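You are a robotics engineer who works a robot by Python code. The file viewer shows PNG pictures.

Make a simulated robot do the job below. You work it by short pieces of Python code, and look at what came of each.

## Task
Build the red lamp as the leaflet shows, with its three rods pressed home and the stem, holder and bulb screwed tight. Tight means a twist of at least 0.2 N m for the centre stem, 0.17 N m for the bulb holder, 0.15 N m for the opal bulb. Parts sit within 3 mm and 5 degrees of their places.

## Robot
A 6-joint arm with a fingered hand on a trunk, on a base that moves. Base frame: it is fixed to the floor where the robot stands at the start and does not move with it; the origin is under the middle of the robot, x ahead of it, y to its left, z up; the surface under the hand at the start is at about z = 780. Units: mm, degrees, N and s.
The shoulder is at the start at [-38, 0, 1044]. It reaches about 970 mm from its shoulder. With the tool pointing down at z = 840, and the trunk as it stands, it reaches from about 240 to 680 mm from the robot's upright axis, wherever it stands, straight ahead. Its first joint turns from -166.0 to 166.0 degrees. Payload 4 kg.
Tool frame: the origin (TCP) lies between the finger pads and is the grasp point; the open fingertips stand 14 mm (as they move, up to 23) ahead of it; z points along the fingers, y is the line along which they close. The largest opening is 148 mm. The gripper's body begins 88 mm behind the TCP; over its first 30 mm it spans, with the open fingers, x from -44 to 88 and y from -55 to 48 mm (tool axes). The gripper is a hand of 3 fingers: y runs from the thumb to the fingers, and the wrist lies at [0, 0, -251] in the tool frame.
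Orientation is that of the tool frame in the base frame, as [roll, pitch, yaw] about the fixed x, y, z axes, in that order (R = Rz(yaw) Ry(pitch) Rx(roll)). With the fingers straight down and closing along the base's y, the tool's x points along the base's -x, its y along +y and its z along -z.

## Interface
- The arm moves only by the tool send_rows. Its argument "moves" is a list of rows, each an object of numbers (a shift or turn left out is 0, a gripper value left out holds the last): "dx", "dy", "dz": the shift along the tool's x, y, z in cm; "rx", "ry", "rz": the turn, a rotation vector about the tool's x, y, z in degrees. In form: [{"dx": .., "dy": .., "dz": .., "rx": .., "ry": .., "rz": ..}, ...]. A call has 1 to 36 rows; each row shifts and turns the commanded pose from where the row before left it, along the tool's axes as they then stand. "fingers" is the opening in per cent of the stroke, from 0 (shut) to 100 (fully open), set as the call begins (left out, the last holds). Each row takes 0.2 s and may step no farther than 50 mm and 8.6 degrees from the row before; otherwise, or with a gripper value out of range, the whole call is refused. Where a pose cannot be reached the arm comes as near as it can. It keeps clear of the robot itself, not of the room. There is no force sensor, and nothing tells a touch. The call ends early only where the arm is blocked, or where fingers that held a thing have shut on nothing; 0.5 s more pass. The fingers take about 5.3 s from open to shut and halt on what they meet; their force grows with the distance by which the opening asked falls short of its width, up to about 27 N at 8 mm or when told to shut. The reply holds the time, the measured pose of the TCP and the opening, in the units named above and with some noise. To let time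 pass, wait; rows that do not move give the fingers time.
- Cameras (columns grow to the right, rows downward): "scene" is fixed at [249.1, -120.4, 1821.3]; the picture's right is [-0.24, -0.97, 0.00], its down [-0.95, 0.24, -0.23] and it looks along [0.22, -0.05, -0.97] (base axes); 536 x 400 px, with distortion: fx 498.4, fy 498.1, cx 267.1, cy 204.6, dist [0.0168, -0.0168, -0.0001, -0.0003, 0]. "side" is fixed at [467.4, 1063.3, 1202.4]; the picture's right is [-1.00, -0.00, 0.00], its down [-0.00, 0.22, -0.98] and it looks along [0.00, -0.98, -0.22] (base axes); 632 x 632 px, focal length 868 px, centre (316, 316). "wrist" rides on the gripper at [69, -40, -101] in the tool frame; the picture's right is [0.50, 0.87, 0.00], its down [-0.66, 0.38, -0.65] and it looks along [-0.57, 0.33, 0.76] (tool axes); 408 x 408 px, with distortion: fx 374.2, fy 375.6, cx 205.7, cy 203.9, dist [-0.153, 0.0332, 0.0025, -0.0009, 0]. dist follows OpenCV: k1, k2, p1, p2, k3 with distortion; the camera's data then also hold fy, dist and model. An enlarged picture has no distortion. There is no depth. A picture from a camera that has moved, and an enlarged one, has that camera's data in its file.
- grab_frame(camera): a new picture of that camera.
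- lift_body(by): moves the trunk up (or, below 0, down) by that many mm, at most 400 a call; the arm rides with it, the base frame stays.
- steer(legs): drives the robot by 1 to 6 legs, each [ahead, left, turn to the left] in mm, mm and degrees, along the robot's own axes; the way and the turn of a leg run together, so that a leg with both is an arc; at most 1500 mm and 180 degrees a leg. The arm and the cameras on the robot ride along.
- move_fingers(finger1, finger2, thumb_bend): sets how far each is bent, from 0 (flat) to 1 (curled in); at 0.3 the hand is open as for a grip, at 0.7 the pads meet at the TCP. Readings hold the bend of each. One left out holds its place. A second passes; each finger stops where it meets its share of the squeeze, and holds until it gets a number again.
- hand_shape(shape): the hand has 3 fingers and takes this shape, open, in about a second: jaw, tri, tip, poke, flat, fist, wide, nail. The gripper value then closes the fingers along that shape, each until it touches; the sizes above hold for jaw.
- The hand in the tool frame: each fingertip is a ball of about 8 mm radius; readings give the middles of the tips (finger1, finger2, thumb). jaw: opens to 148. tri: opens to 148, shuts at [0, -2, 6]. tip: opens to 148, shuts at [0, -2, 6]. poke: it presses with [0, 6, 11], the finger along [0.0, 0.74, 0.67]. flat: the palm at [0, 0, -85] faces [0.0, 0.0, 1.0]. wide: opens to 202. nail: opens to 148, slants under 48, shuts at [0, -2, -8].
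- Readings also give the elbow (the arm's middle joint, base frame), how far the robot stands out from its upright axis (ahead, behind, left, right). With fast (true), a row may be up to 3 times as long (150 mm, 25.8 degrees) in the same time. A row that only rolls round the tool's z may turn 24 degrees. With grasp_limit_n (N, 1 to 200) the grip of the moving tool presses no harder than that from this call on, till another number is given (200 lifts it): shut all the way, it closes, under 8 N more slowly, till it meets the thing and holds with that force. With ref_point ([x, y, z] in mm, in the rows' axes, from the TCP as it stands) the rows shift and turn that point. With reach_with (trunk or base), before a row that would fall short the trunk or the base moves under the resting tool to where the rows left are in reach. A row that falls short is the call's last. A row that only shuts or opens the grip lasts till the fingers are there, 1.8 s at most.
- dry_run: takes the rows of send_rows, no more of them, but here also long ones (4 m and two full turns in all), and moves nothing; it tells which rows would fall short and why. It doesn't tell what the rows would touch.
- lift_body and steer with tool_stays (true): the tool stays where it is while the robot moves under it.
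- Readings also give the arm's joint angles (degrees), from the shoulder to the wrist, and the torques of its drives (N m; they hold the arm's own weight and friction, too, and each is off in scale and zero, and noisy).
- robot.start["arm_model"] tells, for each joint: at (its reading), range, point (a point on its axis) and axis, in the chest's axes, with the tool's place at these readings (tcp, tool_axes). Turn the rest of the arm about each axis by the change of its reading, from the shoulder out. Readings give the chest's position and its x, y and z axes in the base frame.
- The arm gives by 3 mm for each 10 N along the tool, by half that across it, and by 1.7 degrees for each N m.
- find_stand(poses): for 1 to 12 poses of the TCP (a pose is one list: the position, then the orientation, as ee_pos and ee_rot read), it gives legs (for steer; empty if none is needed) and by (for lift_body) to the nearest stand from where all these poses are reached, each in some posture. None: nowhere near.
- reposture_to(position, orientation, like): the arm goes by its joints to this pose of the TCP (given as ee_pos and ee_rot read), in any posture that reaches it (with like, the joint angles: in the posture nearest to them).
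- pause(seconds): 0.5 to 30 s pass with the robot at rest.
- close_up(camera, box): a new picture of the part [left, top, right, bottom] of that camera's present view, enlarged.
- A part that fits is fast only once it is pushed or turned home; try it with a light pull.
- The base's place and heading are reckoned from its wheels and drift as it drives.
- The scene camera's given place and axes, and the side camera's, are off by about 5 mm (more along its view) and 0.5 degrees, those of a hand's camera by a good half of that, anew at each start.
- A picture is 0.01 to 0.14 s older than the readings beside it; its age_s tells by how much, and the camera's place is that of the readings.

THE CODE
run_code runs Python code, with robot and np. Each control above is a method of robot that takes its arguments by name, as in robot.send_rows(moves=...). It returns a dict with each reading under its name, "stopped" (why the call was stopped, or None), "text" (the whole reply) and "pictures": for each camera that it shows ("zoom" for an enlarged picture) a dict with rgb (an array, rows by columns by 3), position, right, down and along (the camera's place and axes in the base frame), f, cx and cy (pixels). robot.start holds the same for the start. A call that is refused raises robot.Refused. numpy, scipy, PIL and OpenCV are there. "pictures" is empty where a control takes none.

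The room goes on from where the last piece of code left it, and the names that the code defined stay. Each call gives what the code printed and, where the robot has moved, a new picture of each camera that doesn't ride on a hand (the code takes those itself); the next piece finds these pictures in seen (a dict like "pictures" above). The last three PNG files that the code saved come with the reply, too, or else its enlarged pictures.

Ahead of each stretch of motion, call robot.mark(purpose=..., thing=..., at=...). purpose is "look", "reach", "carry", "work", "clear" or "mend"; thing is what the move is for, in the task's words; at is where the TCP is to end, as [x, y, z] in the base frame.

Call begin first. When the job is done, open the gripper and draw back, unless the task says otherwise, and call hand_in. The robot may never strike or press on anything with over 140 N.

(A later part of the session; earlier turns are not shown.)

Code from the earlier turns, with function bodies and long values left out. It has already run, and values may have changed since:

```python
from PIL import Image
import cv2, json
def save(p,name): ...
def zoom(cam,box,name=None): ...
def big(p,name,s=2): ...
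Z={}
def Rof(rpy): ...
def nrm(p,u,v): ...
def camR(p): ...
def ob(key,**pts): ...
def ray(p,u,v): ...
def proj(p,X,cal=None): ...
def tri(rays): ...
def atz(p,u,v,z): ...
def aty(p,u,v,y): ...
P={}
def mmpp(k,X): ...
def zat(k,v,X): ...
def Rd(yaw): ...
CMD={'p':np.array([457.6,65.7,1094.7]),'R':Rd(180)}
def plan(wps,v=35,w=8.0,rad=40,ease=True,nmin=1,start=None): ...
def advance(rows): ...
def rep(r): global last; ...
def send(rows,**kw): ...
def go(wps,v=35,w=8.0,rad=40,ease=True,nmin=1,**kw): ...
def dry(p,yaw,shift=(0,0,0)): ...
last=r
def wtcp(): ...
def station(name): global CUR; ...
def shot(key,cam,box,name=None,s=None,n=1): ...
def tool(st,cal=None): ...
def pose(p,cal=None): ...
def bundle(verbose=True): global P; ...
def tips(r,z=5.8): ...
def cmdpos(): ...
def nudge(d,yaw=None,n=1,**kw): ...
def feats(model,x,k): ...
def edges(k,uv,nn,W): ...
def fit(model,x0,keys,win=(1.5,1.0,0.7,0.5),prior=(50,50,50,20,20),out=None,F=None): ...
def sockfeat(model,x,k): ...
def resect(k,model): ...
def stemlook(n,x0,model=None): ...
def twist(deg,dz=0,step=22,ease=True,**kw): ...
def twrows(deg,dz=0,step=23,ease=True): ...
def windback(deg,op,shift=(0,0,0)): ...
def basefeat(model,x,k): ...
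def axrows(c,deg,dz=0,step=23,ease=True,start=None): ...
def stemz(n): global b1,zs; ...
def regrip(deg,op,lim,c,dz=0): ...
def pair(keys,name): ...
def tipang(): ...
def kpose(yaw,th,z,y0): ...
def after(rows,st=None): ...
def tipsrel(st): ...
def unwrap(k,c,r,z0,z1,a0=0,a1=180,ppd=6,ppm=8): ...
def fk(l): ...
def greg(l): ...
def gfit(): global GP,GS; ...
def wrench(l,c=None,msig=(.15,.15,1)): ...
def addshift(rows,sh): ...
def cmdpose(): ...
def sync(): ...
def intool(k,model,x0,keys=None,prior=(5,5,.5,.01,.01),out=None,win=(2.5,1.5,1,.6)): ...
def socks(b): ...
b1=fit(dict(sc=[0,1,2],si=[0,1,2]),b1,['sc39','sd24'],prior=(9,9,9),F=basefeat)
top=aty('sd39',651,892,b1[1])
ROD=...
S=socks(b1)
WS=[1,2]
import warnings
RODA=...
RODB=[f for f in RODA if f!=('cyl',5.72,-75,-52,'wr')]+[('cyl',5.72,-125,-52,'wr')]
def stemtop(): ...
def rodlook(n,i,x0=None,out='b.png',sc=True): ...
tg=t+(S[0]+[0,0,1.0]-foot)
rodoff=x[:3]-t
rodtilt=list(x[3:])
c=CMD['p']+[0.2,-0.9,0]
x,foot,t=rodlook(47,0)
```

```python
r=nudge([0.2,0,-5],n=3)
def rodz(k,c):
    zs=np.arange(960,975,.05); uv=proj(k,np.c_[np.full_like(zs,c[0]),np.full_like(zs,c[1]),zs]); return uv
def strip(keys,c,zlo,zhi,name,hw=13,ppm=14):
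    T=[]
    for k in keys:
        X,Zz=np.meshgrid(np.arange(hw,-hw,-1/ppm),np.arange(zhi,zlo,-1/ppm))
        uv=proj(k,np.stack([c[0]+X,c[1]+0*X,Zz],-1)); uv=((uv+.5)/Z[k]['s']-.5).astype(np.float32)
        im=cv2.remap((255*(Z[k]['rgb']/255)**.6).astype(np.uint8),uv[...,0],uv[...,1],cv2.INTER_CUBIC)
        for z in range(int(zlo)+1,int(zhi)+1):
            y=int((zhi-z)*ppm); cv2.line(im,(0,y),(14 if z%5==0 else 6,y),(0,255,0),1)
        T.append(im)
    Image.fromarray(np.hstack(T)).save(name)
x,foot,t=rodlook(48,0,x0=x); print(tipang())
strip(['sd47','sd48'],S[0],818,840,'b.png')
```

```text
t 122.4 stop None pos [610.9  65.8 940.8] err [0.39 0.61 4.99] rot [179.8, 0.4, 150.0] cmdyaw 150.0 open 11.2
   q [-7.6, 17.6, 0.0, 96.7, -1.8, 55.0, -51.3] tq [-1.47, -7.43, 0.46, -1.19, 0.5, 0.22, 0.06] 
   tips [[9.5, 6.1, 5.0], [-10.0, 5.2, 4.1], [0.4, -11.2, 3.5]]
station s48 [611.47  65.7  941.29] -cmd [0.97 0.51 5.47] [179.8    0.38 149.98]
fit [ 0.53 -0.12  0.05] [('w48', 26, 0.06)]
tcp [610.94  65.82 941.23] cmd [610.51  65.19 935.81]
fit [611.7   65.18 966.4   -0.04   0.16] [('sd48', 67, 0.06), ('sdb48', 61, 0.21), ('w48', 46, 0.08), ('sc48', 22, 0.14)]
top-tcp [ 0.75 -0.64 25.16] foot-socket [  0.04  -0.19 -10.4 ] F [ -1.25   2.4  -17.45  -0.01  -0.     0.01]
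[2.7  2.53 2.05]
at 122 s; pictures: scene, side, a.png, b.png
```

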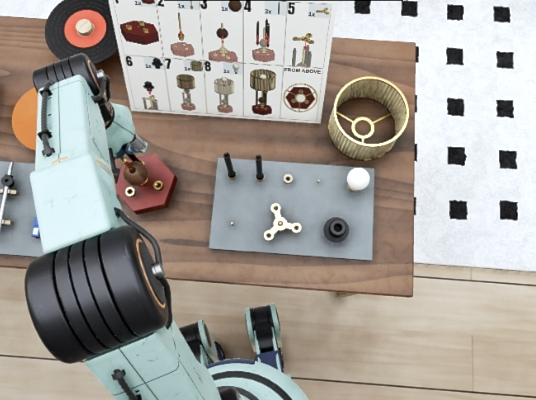

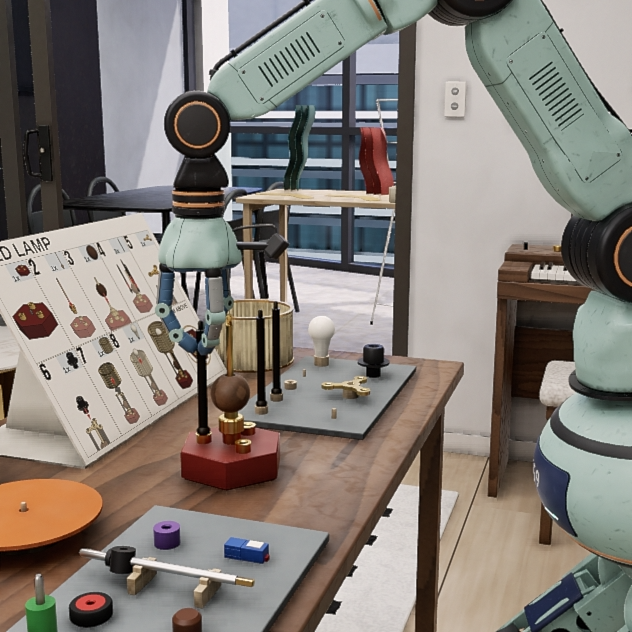

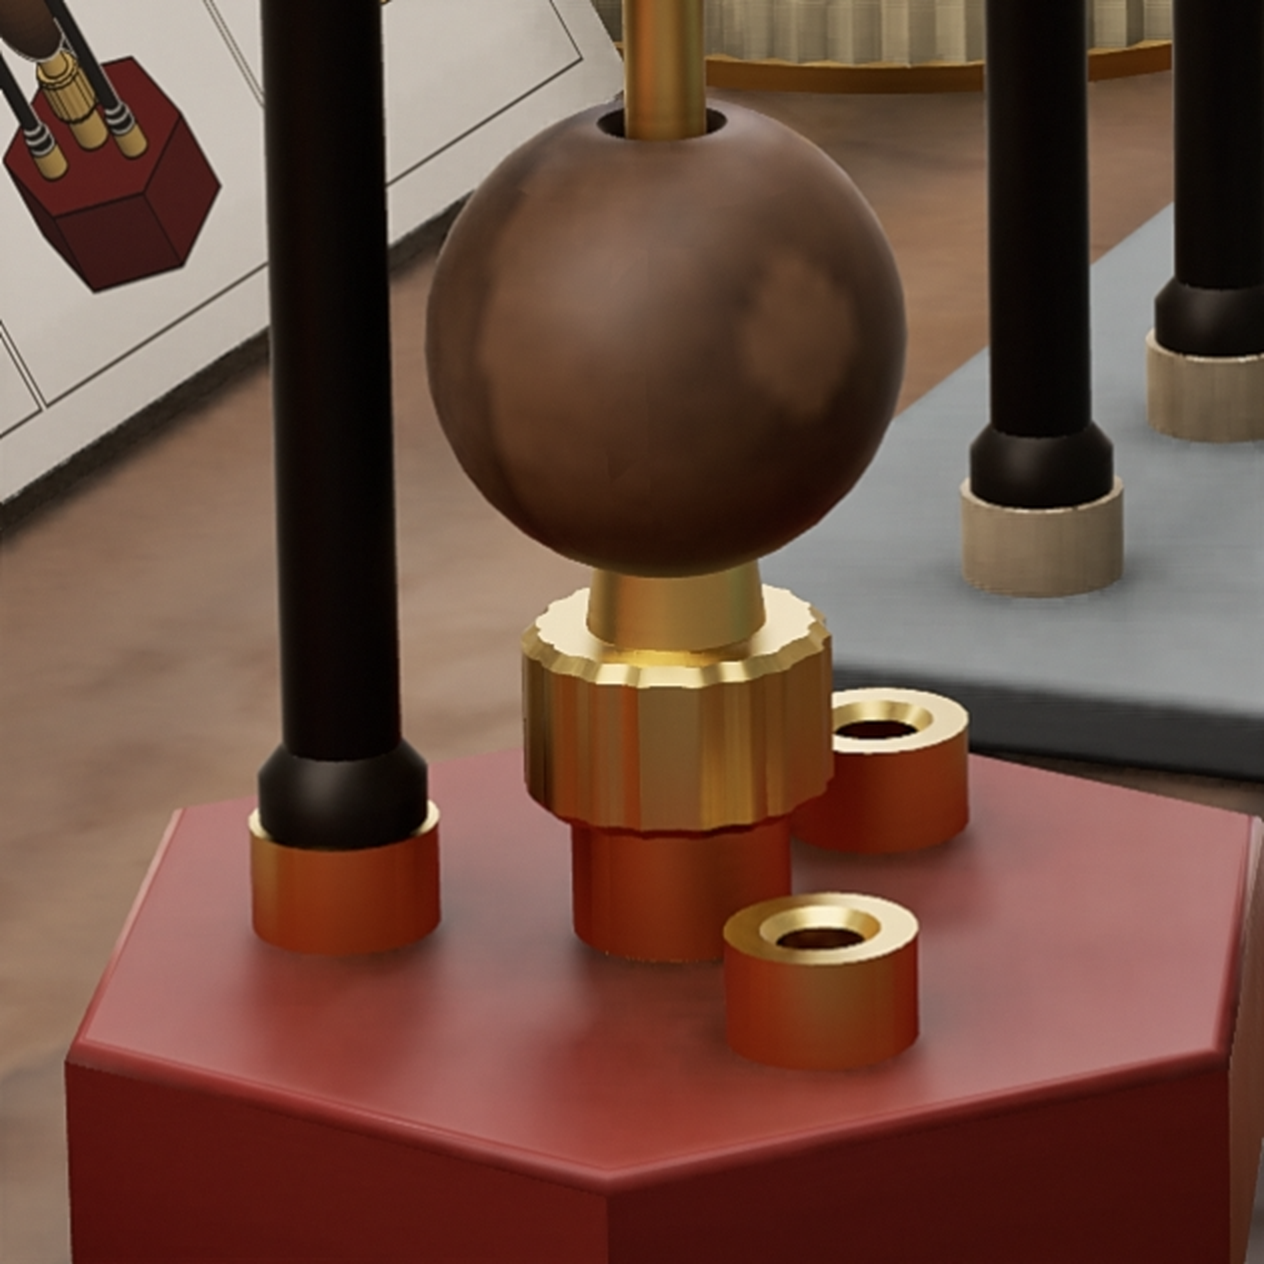

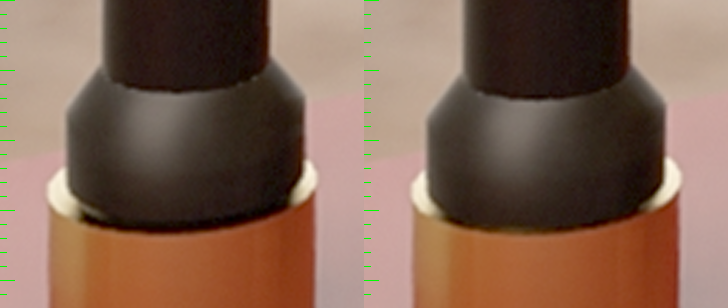

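```python
sync()
r=go([([CMD['p'][0],CMD['p'][1],943.8],None)],v=3,ease=False)
x,foot,t=rodlook(49,0,x0=x); print(tipang())
strip(['sd47','sd48','sd49'],S[0],818,840,'b.png')
import os; os.remove('a.png')
```

```text
sync [ 0.31 -0.33 -0.55]
t 123.5 stop None pos [610.8  65.5 943.3] err [-0.02  0.65 -0.5 ] rot [180.0, 0.2, 149.9] cmdyaw 150.0 open 11.1
   q [-7.5, 17.5, 0.0, 96.5, -1.7, 55.6, -51.4] tq [-0.28, -17.06, 0.49, -7.4, 0.0, -0.1, 0.03] 
   tips [[9.5, 6.1, 5.0], [-9.1, 5.0, 4.9], [0.4, -11.2, 3.5]]
station s49 [611.98  65.24 942.95] -cmd [ 1.16  0.38 -0.85] [179.96   0.12 149.96]
fit [ 1.32 -0.32  0.05] [('w49', 27, 0.1)]
tcp [610.66  65.56 942.9 ] cmd [610.82  64.85 943.8 ]
fit [611.98  64.96 966.39   0.09   0.09] [('sd49', 67, 0.1), ('sdb49', 61, 0.23), ('w49', 59, 0.15), ('sc49', 22, 0.1)]
top-tcp [ 1.32 -0.6  23.49] foot-socket [  0.    -0.22 -10.4 ] F [ 0.24  0.15  0.99 -0.   -0.    0.03]
[2.7  1.21 2.05]
at 123 s; pictures: scene, side, b.png
```

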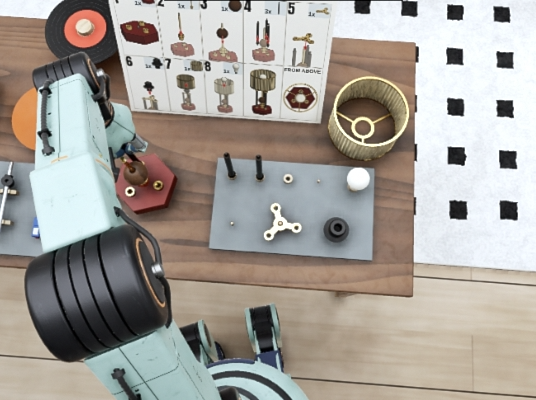

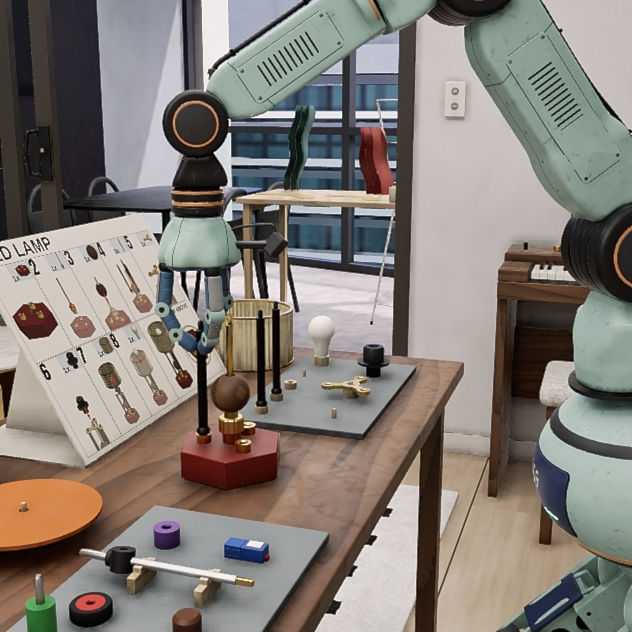

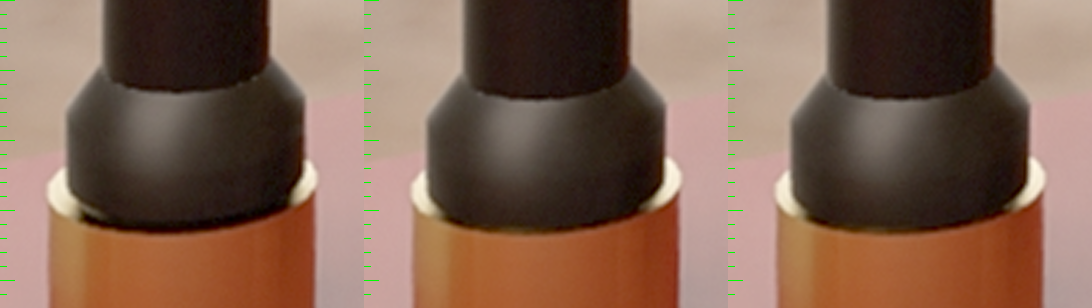

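```python
r=nudge([0,0,1.3],n=1)
x,foot,t=rodlook(50,0,x0=x); print(tipang())
strip(['sd47','sd48','sd50'],S[0],818,840,'b.png'); os.remove('a.png')
```

```text
t 123.7 stop None pos [610.8  65.5 943.5] err [-0.02  0.65 -1.6 ] rot [180.0, 0.2, 149.9] cmdyaw 150.0 open 11.1
   q [-7.5, 17.5, 0.0, 96.4, -1.7, 55.7, -51.4] tq [-0.28, -19.43, -0.54, -9.16, 0.05, 0.09, 0.03] 
   tips [[9.5, 6.1, 5.0], [-9.1, 5.0, 4.9], [0.4, -11.2, 3.5]]
station s50 [611.99  65.24 943.17] -cmd [ 1.17  0.38 -1.93] [179.97   0.1  149.96]
fit [ 1.45 -0.3   0.07] [('w50', 27, 0.12)]
tcp [610.55  65.53 943.11] cmd [610.82  64.85 945.1 ]
fit [611.98  64.97 966.52   0.09   0.05] [('sd50', 67, 0.09), ('sdb50', 59, 0.27), ('w50', 54, 0.1), ('sc50', 22, 0.17)]
top-tcp [ 1.43 -0.56 23.41] foot-socket [ -0.    -0.12 -10.28] F [-0.39  0.21  6.18 -0.    0.    0.02]
[2.7  1.21 2.05]
at 124 s; pictures: scene, side, b.png
```

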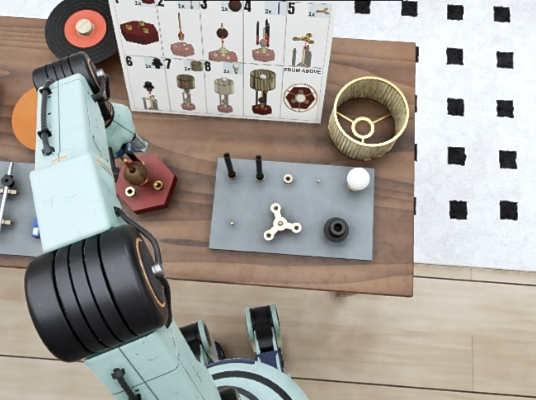

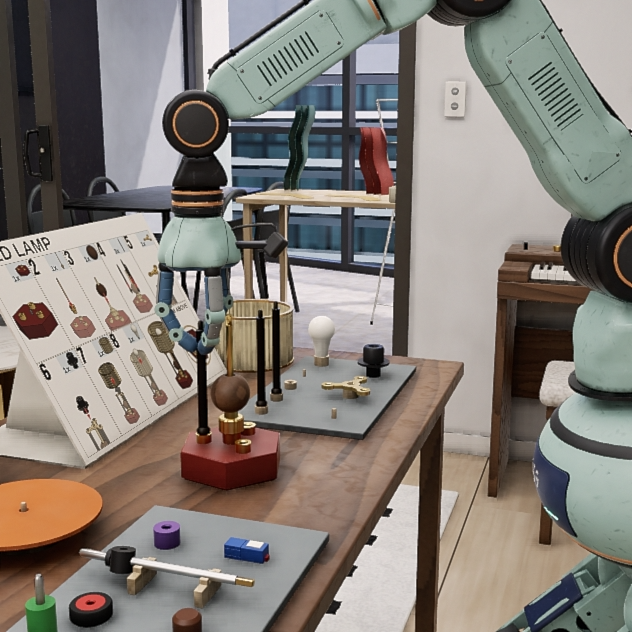

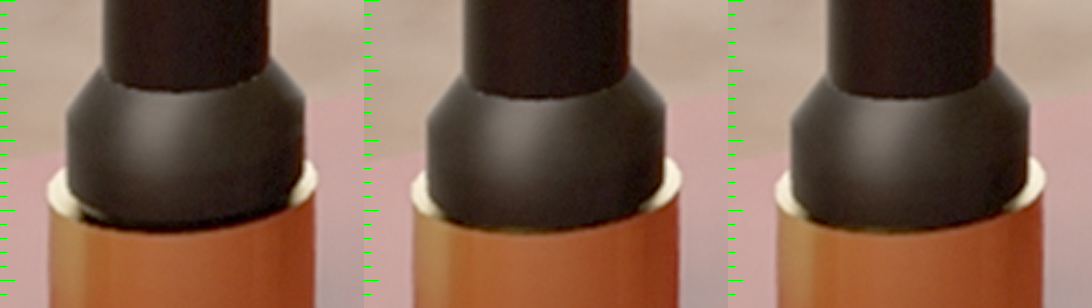

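```python
def release_and_fetch(name,n,i):
    robot.mark(purpose='clear',thing='rod',at=[float(CMD['p'][0]),float(CMD['p'][1]),1010])
    nudge([0,0,-1.5],n=3,fingers=22)
    shot('sdr%s'%n,'side',[175,365,280,470])
    if last['opening']<24: return
    sync(); c=P[name]+[0.1,-0.4,0]
    robot.mark(purpose='reach',thing='rod',at=[float(c[0]),float(c[1]),918])
    go([([CMD['p'][0],CMD['p'][1],1018],None),([c[0]+3,c[1]+12,1005],None),([c[0],c[1],972],None),([c[0],c[1],918],None)],v=30,rad=26)
    station('s%s'%n); shot('w%s'%n,'wrist',[0,0,408,408],'a.png'); shot('sd%s'%n,'side',[215,295,330,410])
    x=fit(ROD,[*P[name],0,0],['sd%s'%n,'w%s'%n],win=(2.5,1.5,1,.6,.5),out='b.png'); d=x[:3]-tool('s%s'%n)[0]; print('top-tcp',d); return d
d=release_and_fetch('r2',51,0)
```

```text
t 125.5 stop None pos [612.   65.6 942.3] err [ 1.18  0.75 -1.3 ] rot [180.0, 0.2, 149.9] cmdyaw 150.0 open 30.8
   q [-7.6, 17.6, 0.0, 96.3, -1.7, 55.6, -51.3] tq [-0.13, -16.36, 0.0, -6.84, 0.01, -0.04, 0.07] 
   tips [[20.8, 12.4, 6.3], [-20.6, 11.5, 5.3], [0.6, -23.9, 5.0]]
sync [ 0.14  0.35 -0.47]
t 129.2 stop None pos [ 536.2 -173.1  918.3] err [0.55 0.66 0.3 ] rot [180.0, 0.2, 149.9] cmdyaw 150.0 open 30.8
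   q [23.3, 14.3, 0.0, 107.7, 5.5, 48.4, -86.4] tq [1.18, -15.24, 0.0, -5.93, -0.03, -0.06, 0.05] 
   tips [[20.8, 12.4, 6.3], [-20.6, 11.5, 5.3], [0.6, -23.9, 5.0]]
station s51 [ 536.1  -173.32  919.6 ] -cmd [0.45 0.44 1.6 ] [179.9    0.16 149.96]
fit [ 535.79 -173.85  939.97    0.18   -0.02] [('sd51', 101, 0.18), ('w51', 64, 0.06)]
top-tcp [-0.31 -0.53 20.38]
at 129 s; pictures: scene, side, a.png, b.png
```

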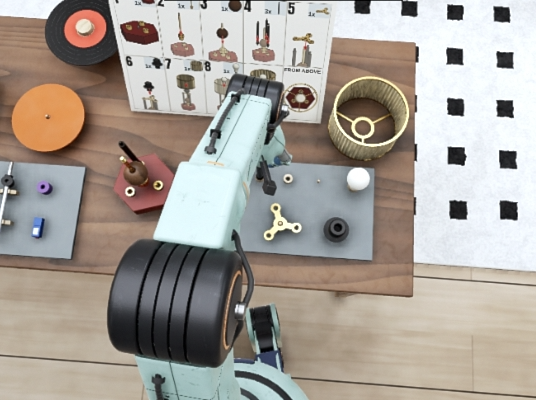

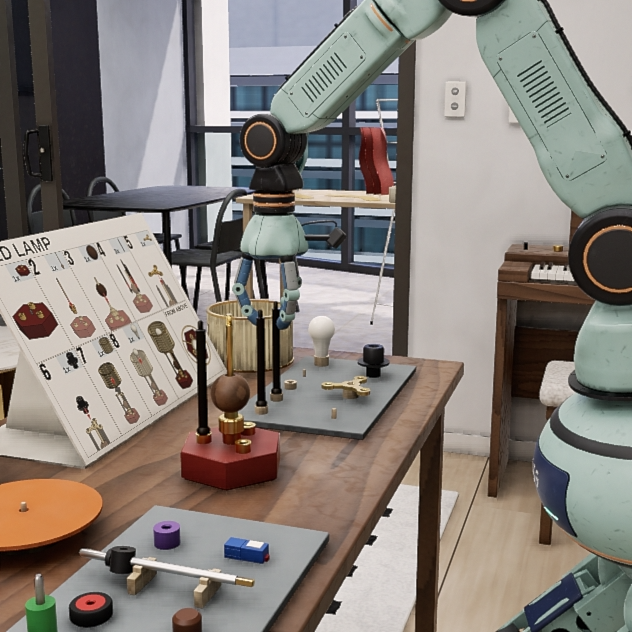

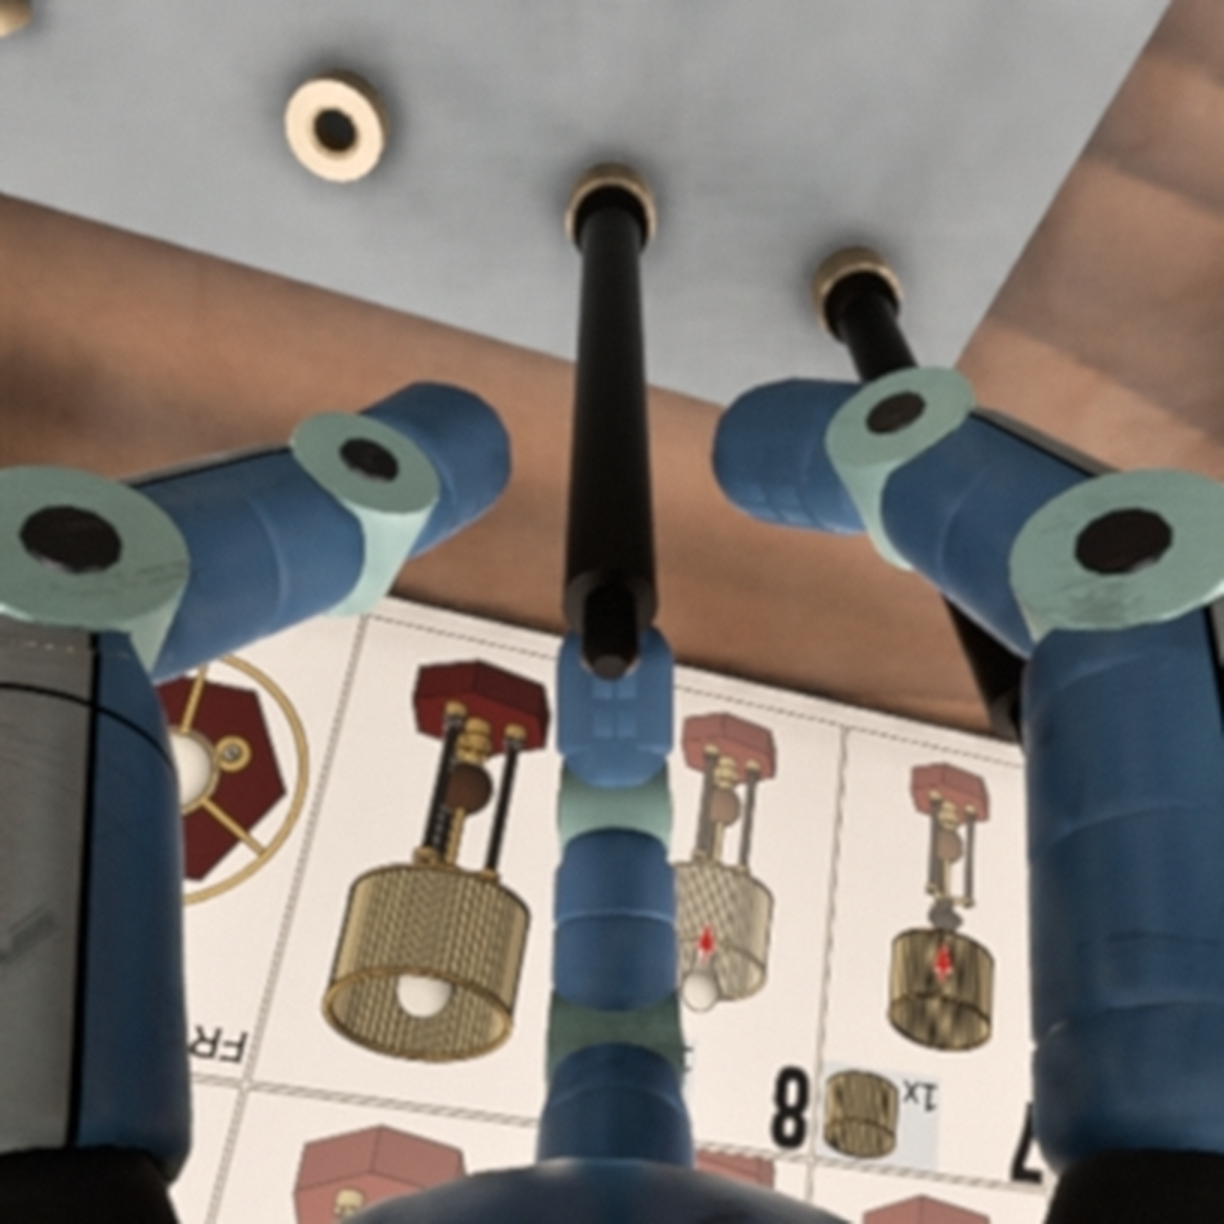

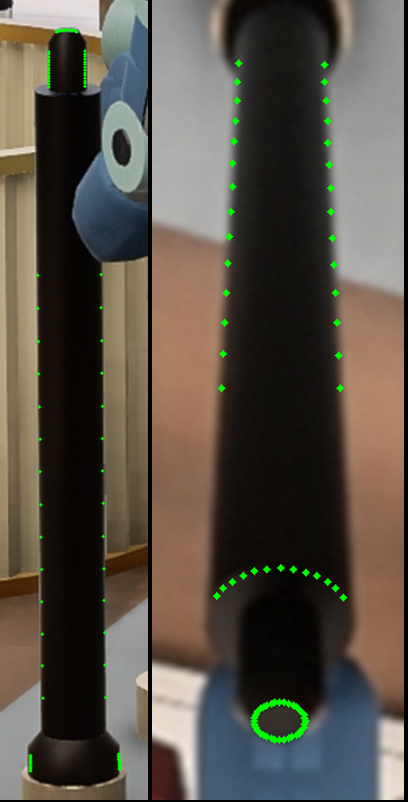

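```python
def grip_rod(n,d,name):
    global rodoff,rodtilt
    nudge([np.clip(d[0]-.6,-2,2)*.8,np.clip(d[1]+.5,-2,2)*.8,0],n=4,fingers=0,grasp_limit_n=15); print(tipang())
    station('s%s'%n); shot('w%s'%n,'wrist',[0,0,408,408]); shot('sd%s'%n,'side',[215,295,330,410])
    x=fit(ROD,[*P[name],0,0],['sd%s'%n,'w%s'%n],win=(2,1.5,1,.6,.5)); rodoff=x[:3]-tool('s%s'%n)[0]; rodtilt=list(x[3:]); print(rodoff)
    return 6<last['opening']<16 and abs(tipang()).max()<15
if grip_rod(52,d,'r2'):
    sync(); c=CMD['p']; s=S[1]
    robot.mark(purpose='carry',thing='rod',at=[float(s[0]),float(s[1]),946])
    r=go([([c[0],c[1],975],None),([500,-125,985],None),([528,-20,980],None),([s[0]-1.3,s[1]-.5,s[2]+157-rodoff[2]],None)],v=30,rad=25)
    WS=[2]
    x,foot,t=rodlook(53,1); big(Z['w53'],'c.png',3)
```

```text
t 131.1 stop None pos [ 534.6 -174.3  919.1] err [-0.32 -0.52  1.1 ] rot [179.9, 0.3, 149.9] cmdyaw 150.0 open 7.2
   q [23.5, 14.1, 0.0, 107.9, 5.6, 48.4, -86.6] tq [1.73, -15.1, 0.21, -6.71, -0.02, -0.01, -0.01] 
   tips [[9.3, 5.0, 6.3], [-9.9, 5.6, 5.4], [-0.6, -10.9, 5.4]]
[-1.74  0.51 -3.15]
station s52 [ 534.95 -174.2   919.55] -cmd [ 0.03 -0.42  1.55] [179.89   0.24 149.96]
fit [ 536.19 -174.71  941.18    0.21   -0.04] [('sd52', 101, 0.17), ('w52', 63, 0.09)]
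[ 1.24 -0.51 21.63]
sync [-0.49  0.27  0.63]
t 134.2 stop None pos [558.8  35.5 961.9] err [-0.43  0.09 -0.27] rot [180.0, 0.2, 149.9] cmdyaw 150.0 open 7.2
   q [-4.5, 8.8, 0.0, 106.7, -1.1, 54.0, -54.7] tq [0.43, -14.64, -0.04, -7.1, 0.02, 0.09, -0.01] 
   tips [[9.3, 5.0, 6.3], [-9.4, 5.5, 6.1], [-0.6, -10.9, 5.4]]
station s53 [559.91  35.18 961.68] -cmd [ 0.69 -0.23 -0.49] [179.96   0.14 149.94]
fit [ 0.08 -0.62  0.1 ] [('w53', 36, 0.18)]
tcp [559.84  35.81 961.58] cmd [559.23  35.41 962.17]
fit [560.09  35.47 984.24  -0.     0.33] [('sd53', 47, 0.08), ('sdb53', 66, 0.1), ('w53', 65, 0.08), ('sc53', 27, 0.17)]
top-tcp [ 0.25 -0.33 22.67] foot-socket [-0.43 -1.32  7.45] F [-0.5  -0.04  1.33  0.   -0.    0.04]
at 134 s; pictures: scene, side, a.png, b.png, c.png
```

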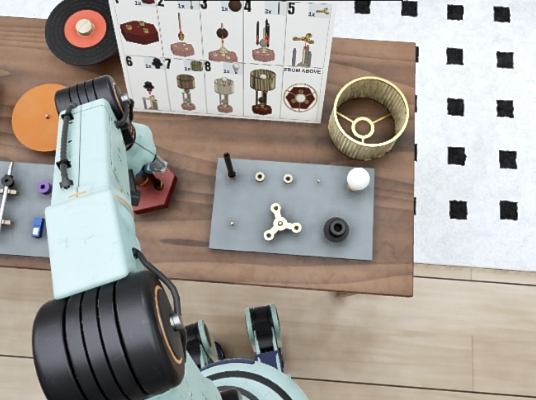

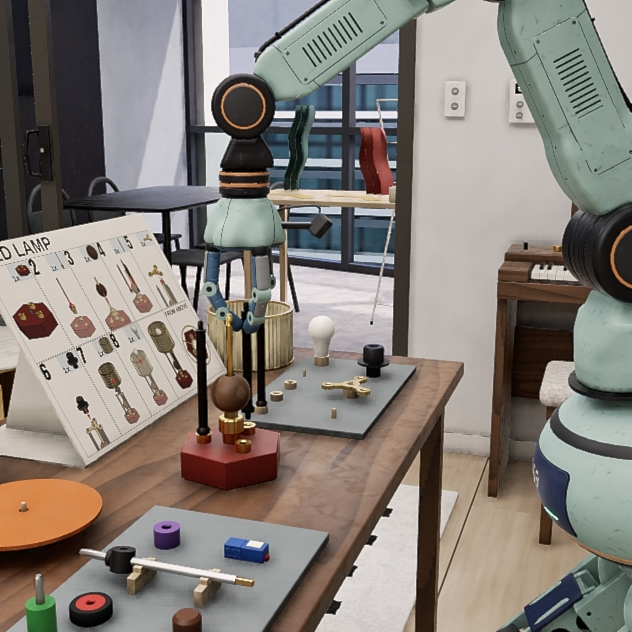

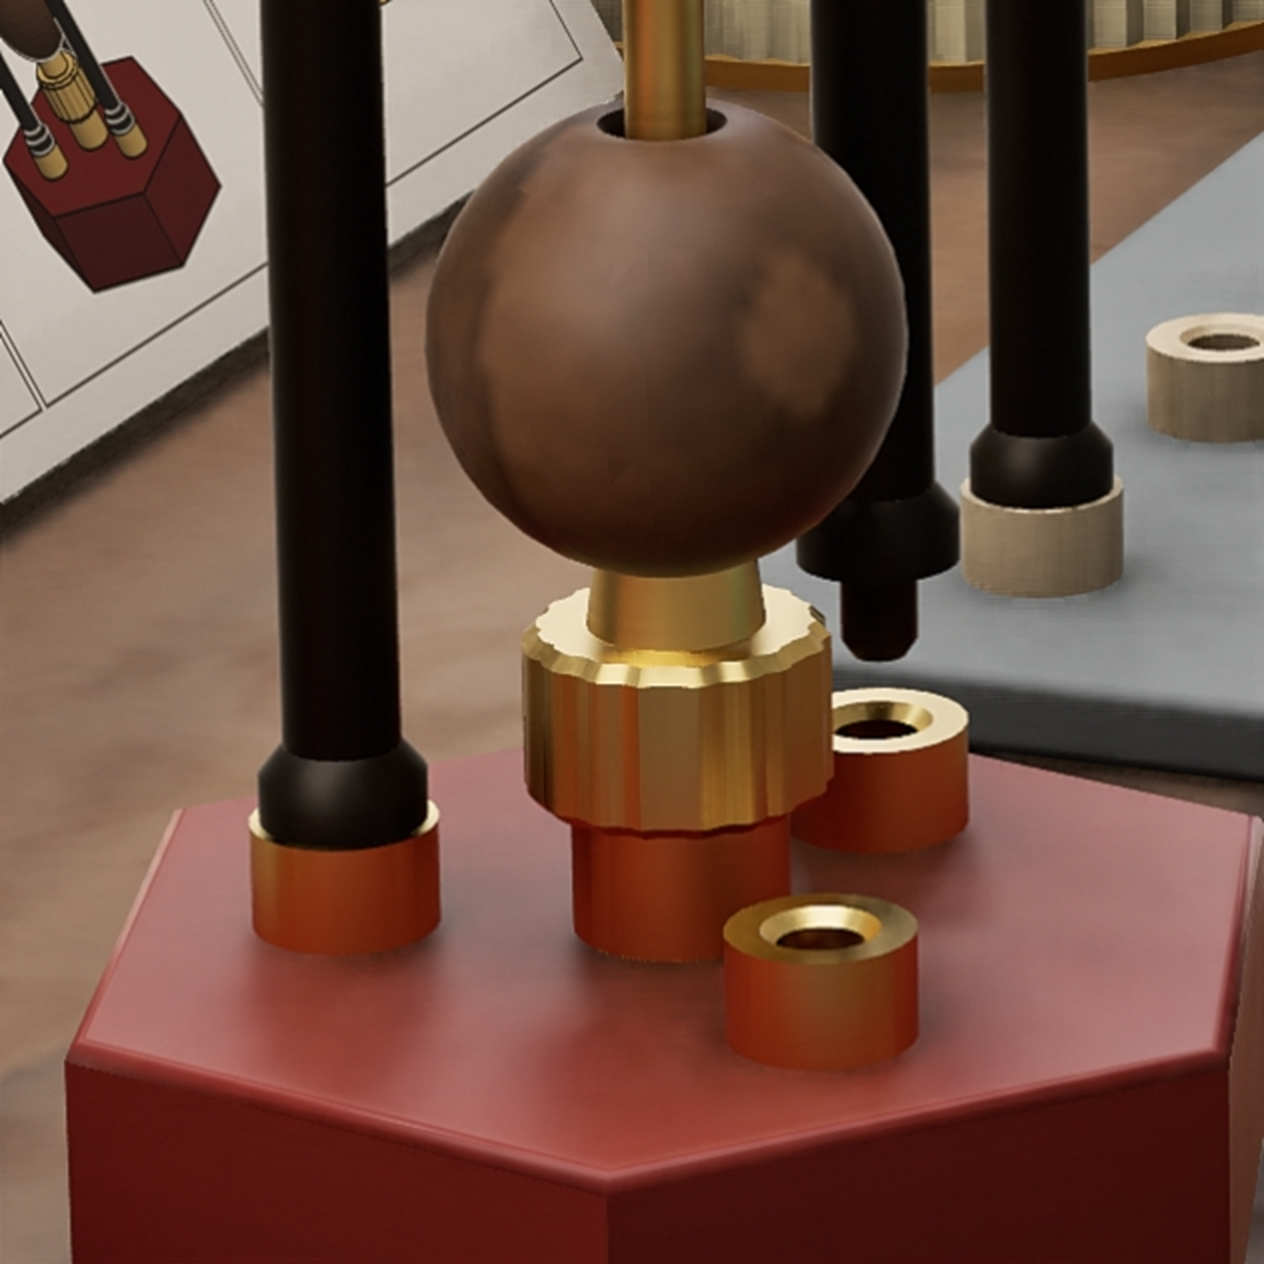

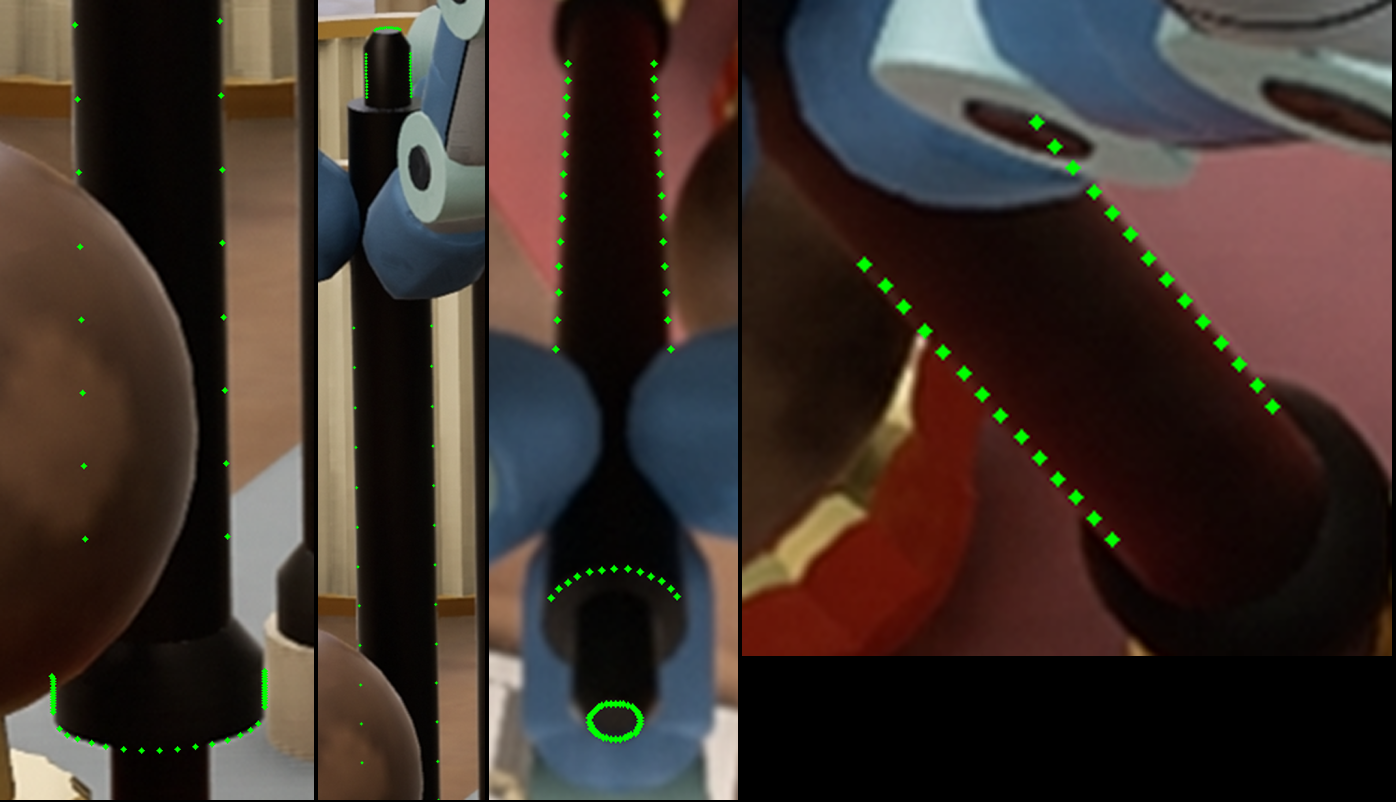

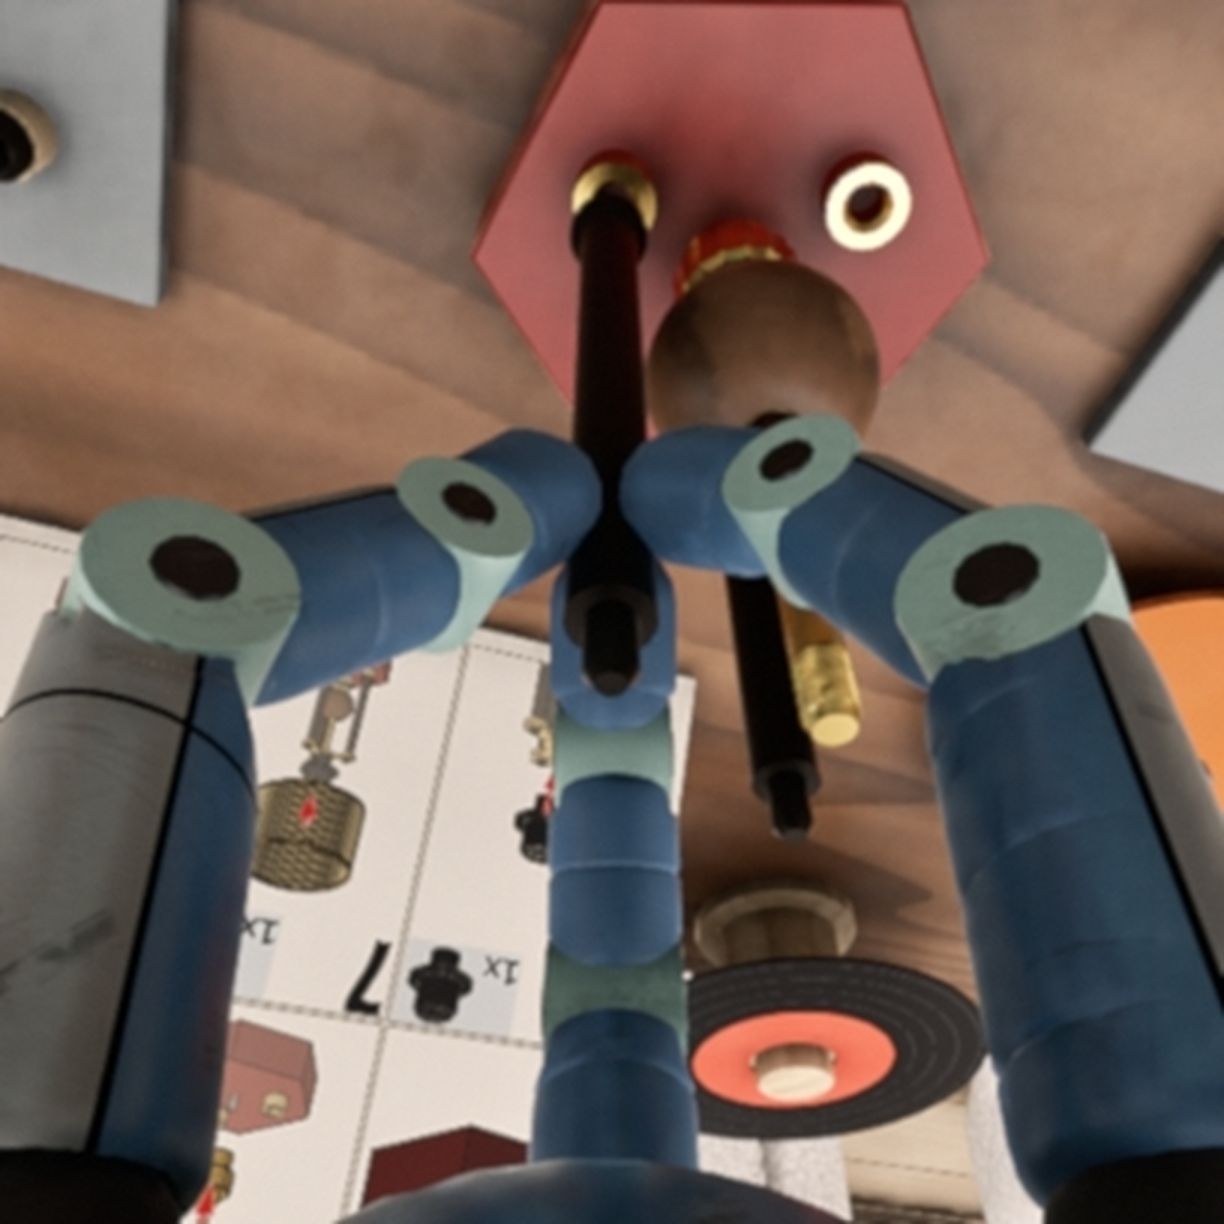

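```python
def insert_rod(n,i,x,foot,t):
    global rodoff,rodtilt
    s=socks(b1)[i]; rodoff=x[:3]-t; rodtilt=list(x[3:]); sync()
    tg=t+(s-foot); tg[:2]-=0.7*(t-CMD['p'])[:2]
    robot.mark(purpose='work',thing='rod',at=[float(tg[0]),float(tg[1]),float(tg[2]-12)])
    go([(tg+[0,0,1.5],None),(tg+[0,0,-7],None)],v=3.6,rad=1.5,ease=False,grasp_limit_n=20)
    x,foot,t=rodlook(n,i); F=wrench(last,msig=(.03,.03,1))[0]
    if (foot-s)[2]>-4.5 or np.hypot(*(foot-s)[:2])>1.2 or abs(tipang()).max()>15: print('NOT IN'); return x,foot,t
    d=np.r_[np.clip((s-x[:3])[:2]*.7,-1,1),0]; zt=966.4-(x[2]-t[2])-7.5
    go([([CMD['p'][0]+d[0],CMD['p'][1]+d[1],zt-(t[2]-CMD['p'][2])*.5],None)],v=2.6,ease=False)
    x,foot,t=rodlook(n+1,i,x0=[s[0],s[1],966.5,0,0]); F=wrench(last,msig=(.03,.03,1))[0]; print(tipang())
    if F[2]>-12 or x[2]>966.8: print('NOT HOME'); return x,foot,t
    sync(); go([(CMD['p']+[0,0,-F[2]*0.45+1.6],None)],v=3,ease=False)
    x,foot,t=rodlook(n+2,i,x0=[s[0],s[1],966.5,0,0]); print(tipang())
    strip(['sd%s'%(n+1),'sd%s'%(n+2)],s,818,840,'b.png')
    return x,foot,t
x,foot,t=insert_rod(54,1,x,foot,t)
```

```text
sync [0.04 0.15 0.3 ]
t 135.4 stop None pos [560.   37.2 947.3] err [0.14 0.25 0.17] rot [180.0, 0.3, 149.9] cmdyaw 150.0 open 7.2
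   q [-4.7, 10.0, 0.0, 107.8, -1.1, 51.7, -54.4] tq [0.26, -13.45, -0.6, -6.32, -0.03, 0.04, -0.01] 
   tips [[9.3, 5.0, 6.3], [-9.2, 6.1, 4.8], [-0.6, -10.9, 5.4]]
station s54 [559.82  37.32 946.84] -cmd [-0.04  0.36 -0.29] [179.94   0.19 149.94]
fit [-0.1  -0.46  0.11] [('w54', 36, 0.2)]
tcp [559.92  37.77 946.73] cmd [559.86  36.95 947.13]
fit [560.23  37.55 969.44  -0.01   0.53] [('sd54', 34, 0.15), ('sdb54', 61, 0.18), ('w54', 65, 0.07), ('sc54', 27, 0.24)]
top-tcp [ 0.31 -0.22 22.71] foot-socket [-0.26  0.25 -7.35] F [-0.24 -0.12 -1.59  0.    0.    0.05]
t 136.6 stop None pos [560.2  35.5 943.4] err [ 0.13 -0.45  7.02] rot [179.7, 0.3, 150.0] cmdyaw 150.0 open 7.7
   q [-4.4, 10.4, 0.0, 108.0, -1.0, 50.9, -54.8] tq [1.97, -6.23, 0.03, -1.62, -0.51, -0.21, -0.02] 
   tips [[9.3, 5.0, 6.3], [-9.2, 6.1, 4.8], [-0.1, -10.1, 5.2]]
station s55 [560.81  34.86 943.82] -cmd [ 0.74 -1.09  7.44] [179.7    0.29 149.98]
fit [ 0.69 -0.95  0.05] [('w55', 26, 0.1)]
tcp [560.12  35.81 943.77] cmd [560.07  35.95 936.38]
fit [560.79  35.59 967.1    0.1   -0.16] [('sd55', 39, 0.18), ('sdb55', 59, 0.09), ('w55', 65, 0.08), ('sc55', 28, 0.09)]
top-tcp [ 0.67 -0.22 23.32] foot-socket [ 0.01  0.09 -9.7 ] F [  1.04  -2.71 -18.18   0.01  -0.     0.04]
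[-1.74 -3.55 -0.57]
NOT HOME
at 137 s; pictures: scene, side, a.png, b.png
```

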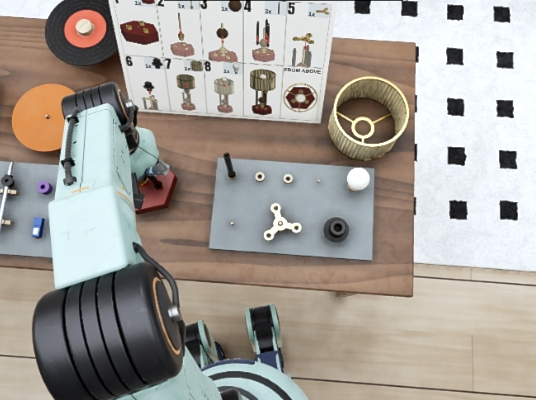

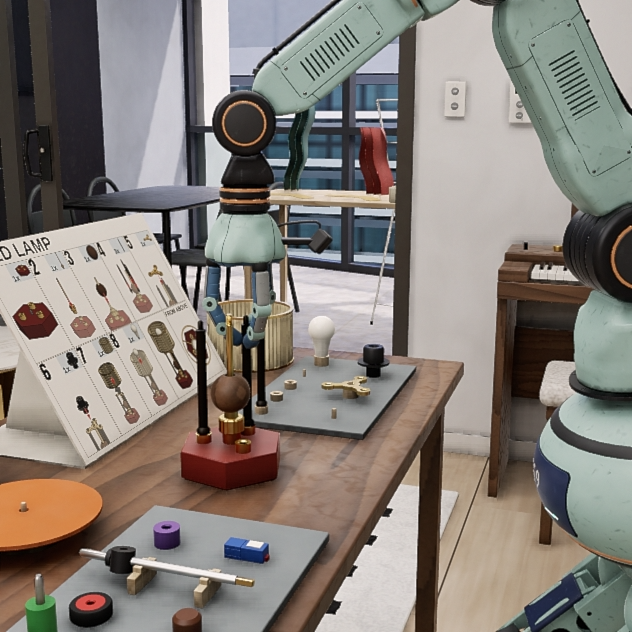

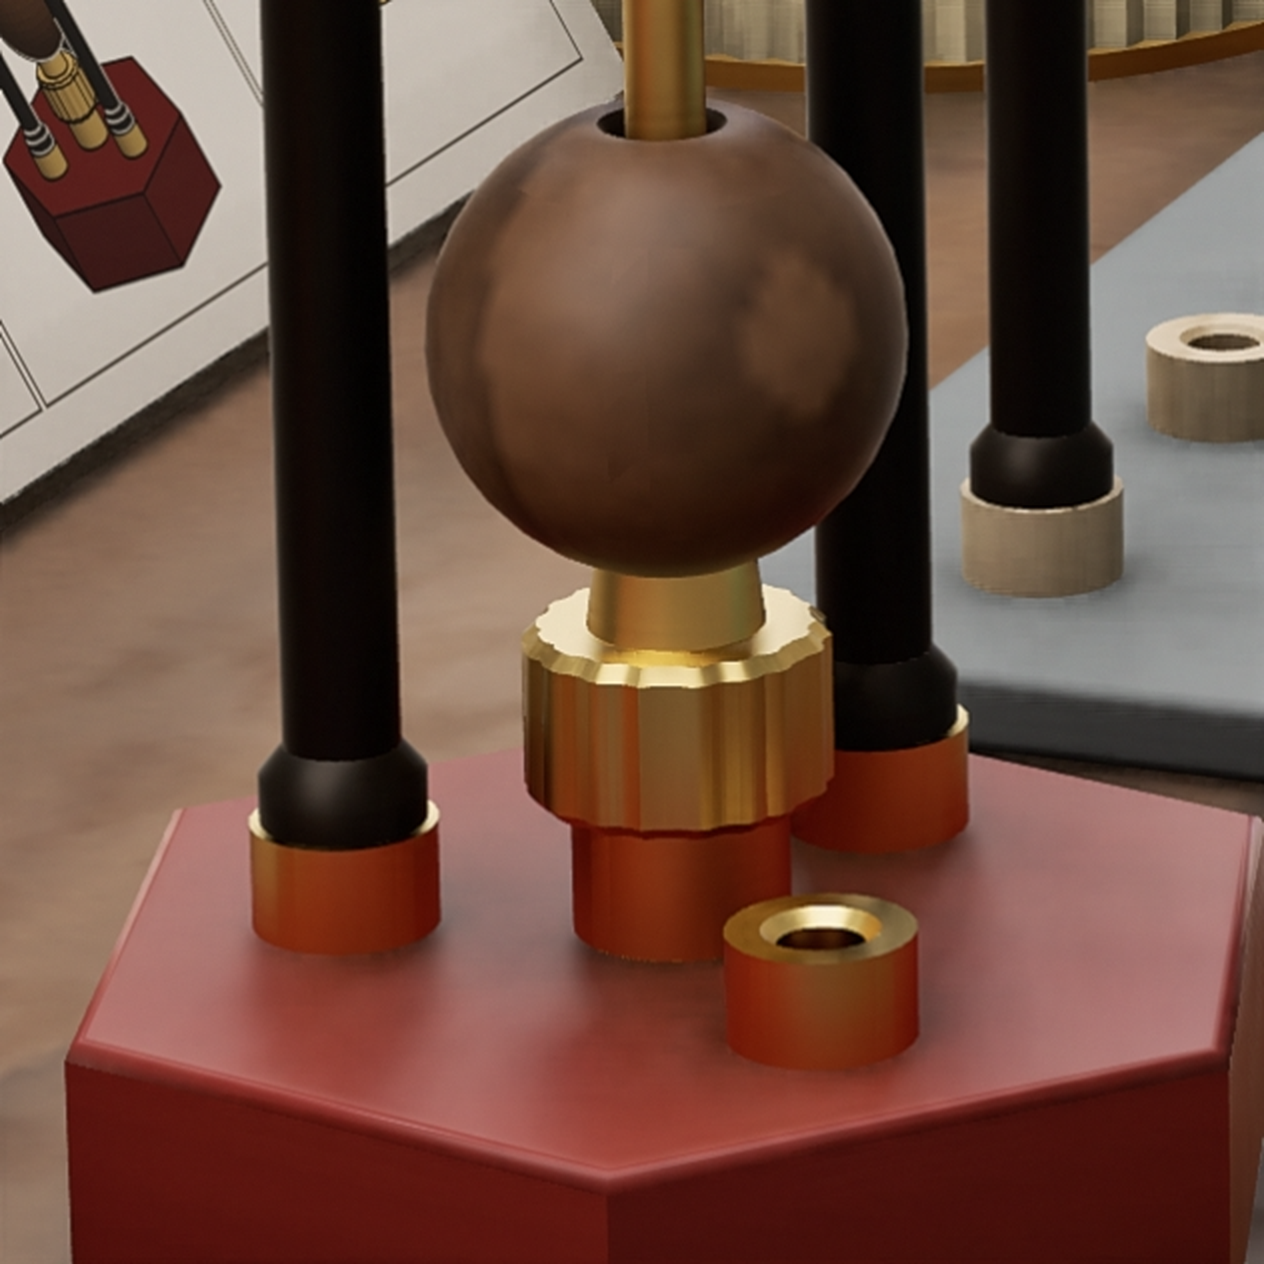

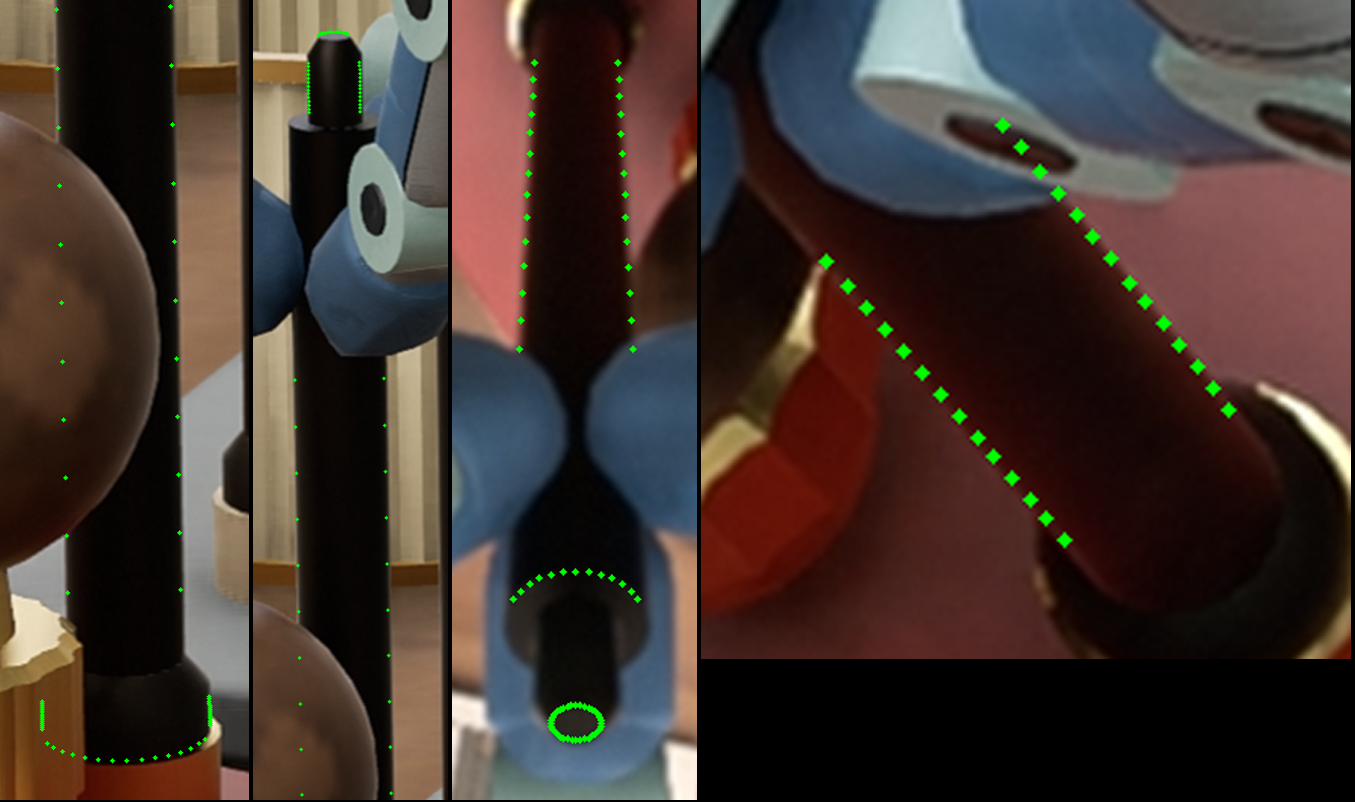

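```python
def strips(items,zlo,zhi,name,**kw):
    T=[]
    for k,c in items:
        strip([k],c,zlo,zhi,'tmp.bmp',**kw); T.append(np.array(Image.open('tmp.bmp')))
    Image.fromarray(np.hstack(T)).save(name)
shot('q1','side',[175,365,280,470],n=4);shot('q2','side',[175,290,280,395],n=4)
strips([('q1',S[0]),('q1',S[1])],818,840,'a.png',ppm=22)
strips([('q2',S[0]),('q2',S[1])],950,972,'b.png',ppm=22)
```

```text
at 137 s; pictures: a.png, b.png
```

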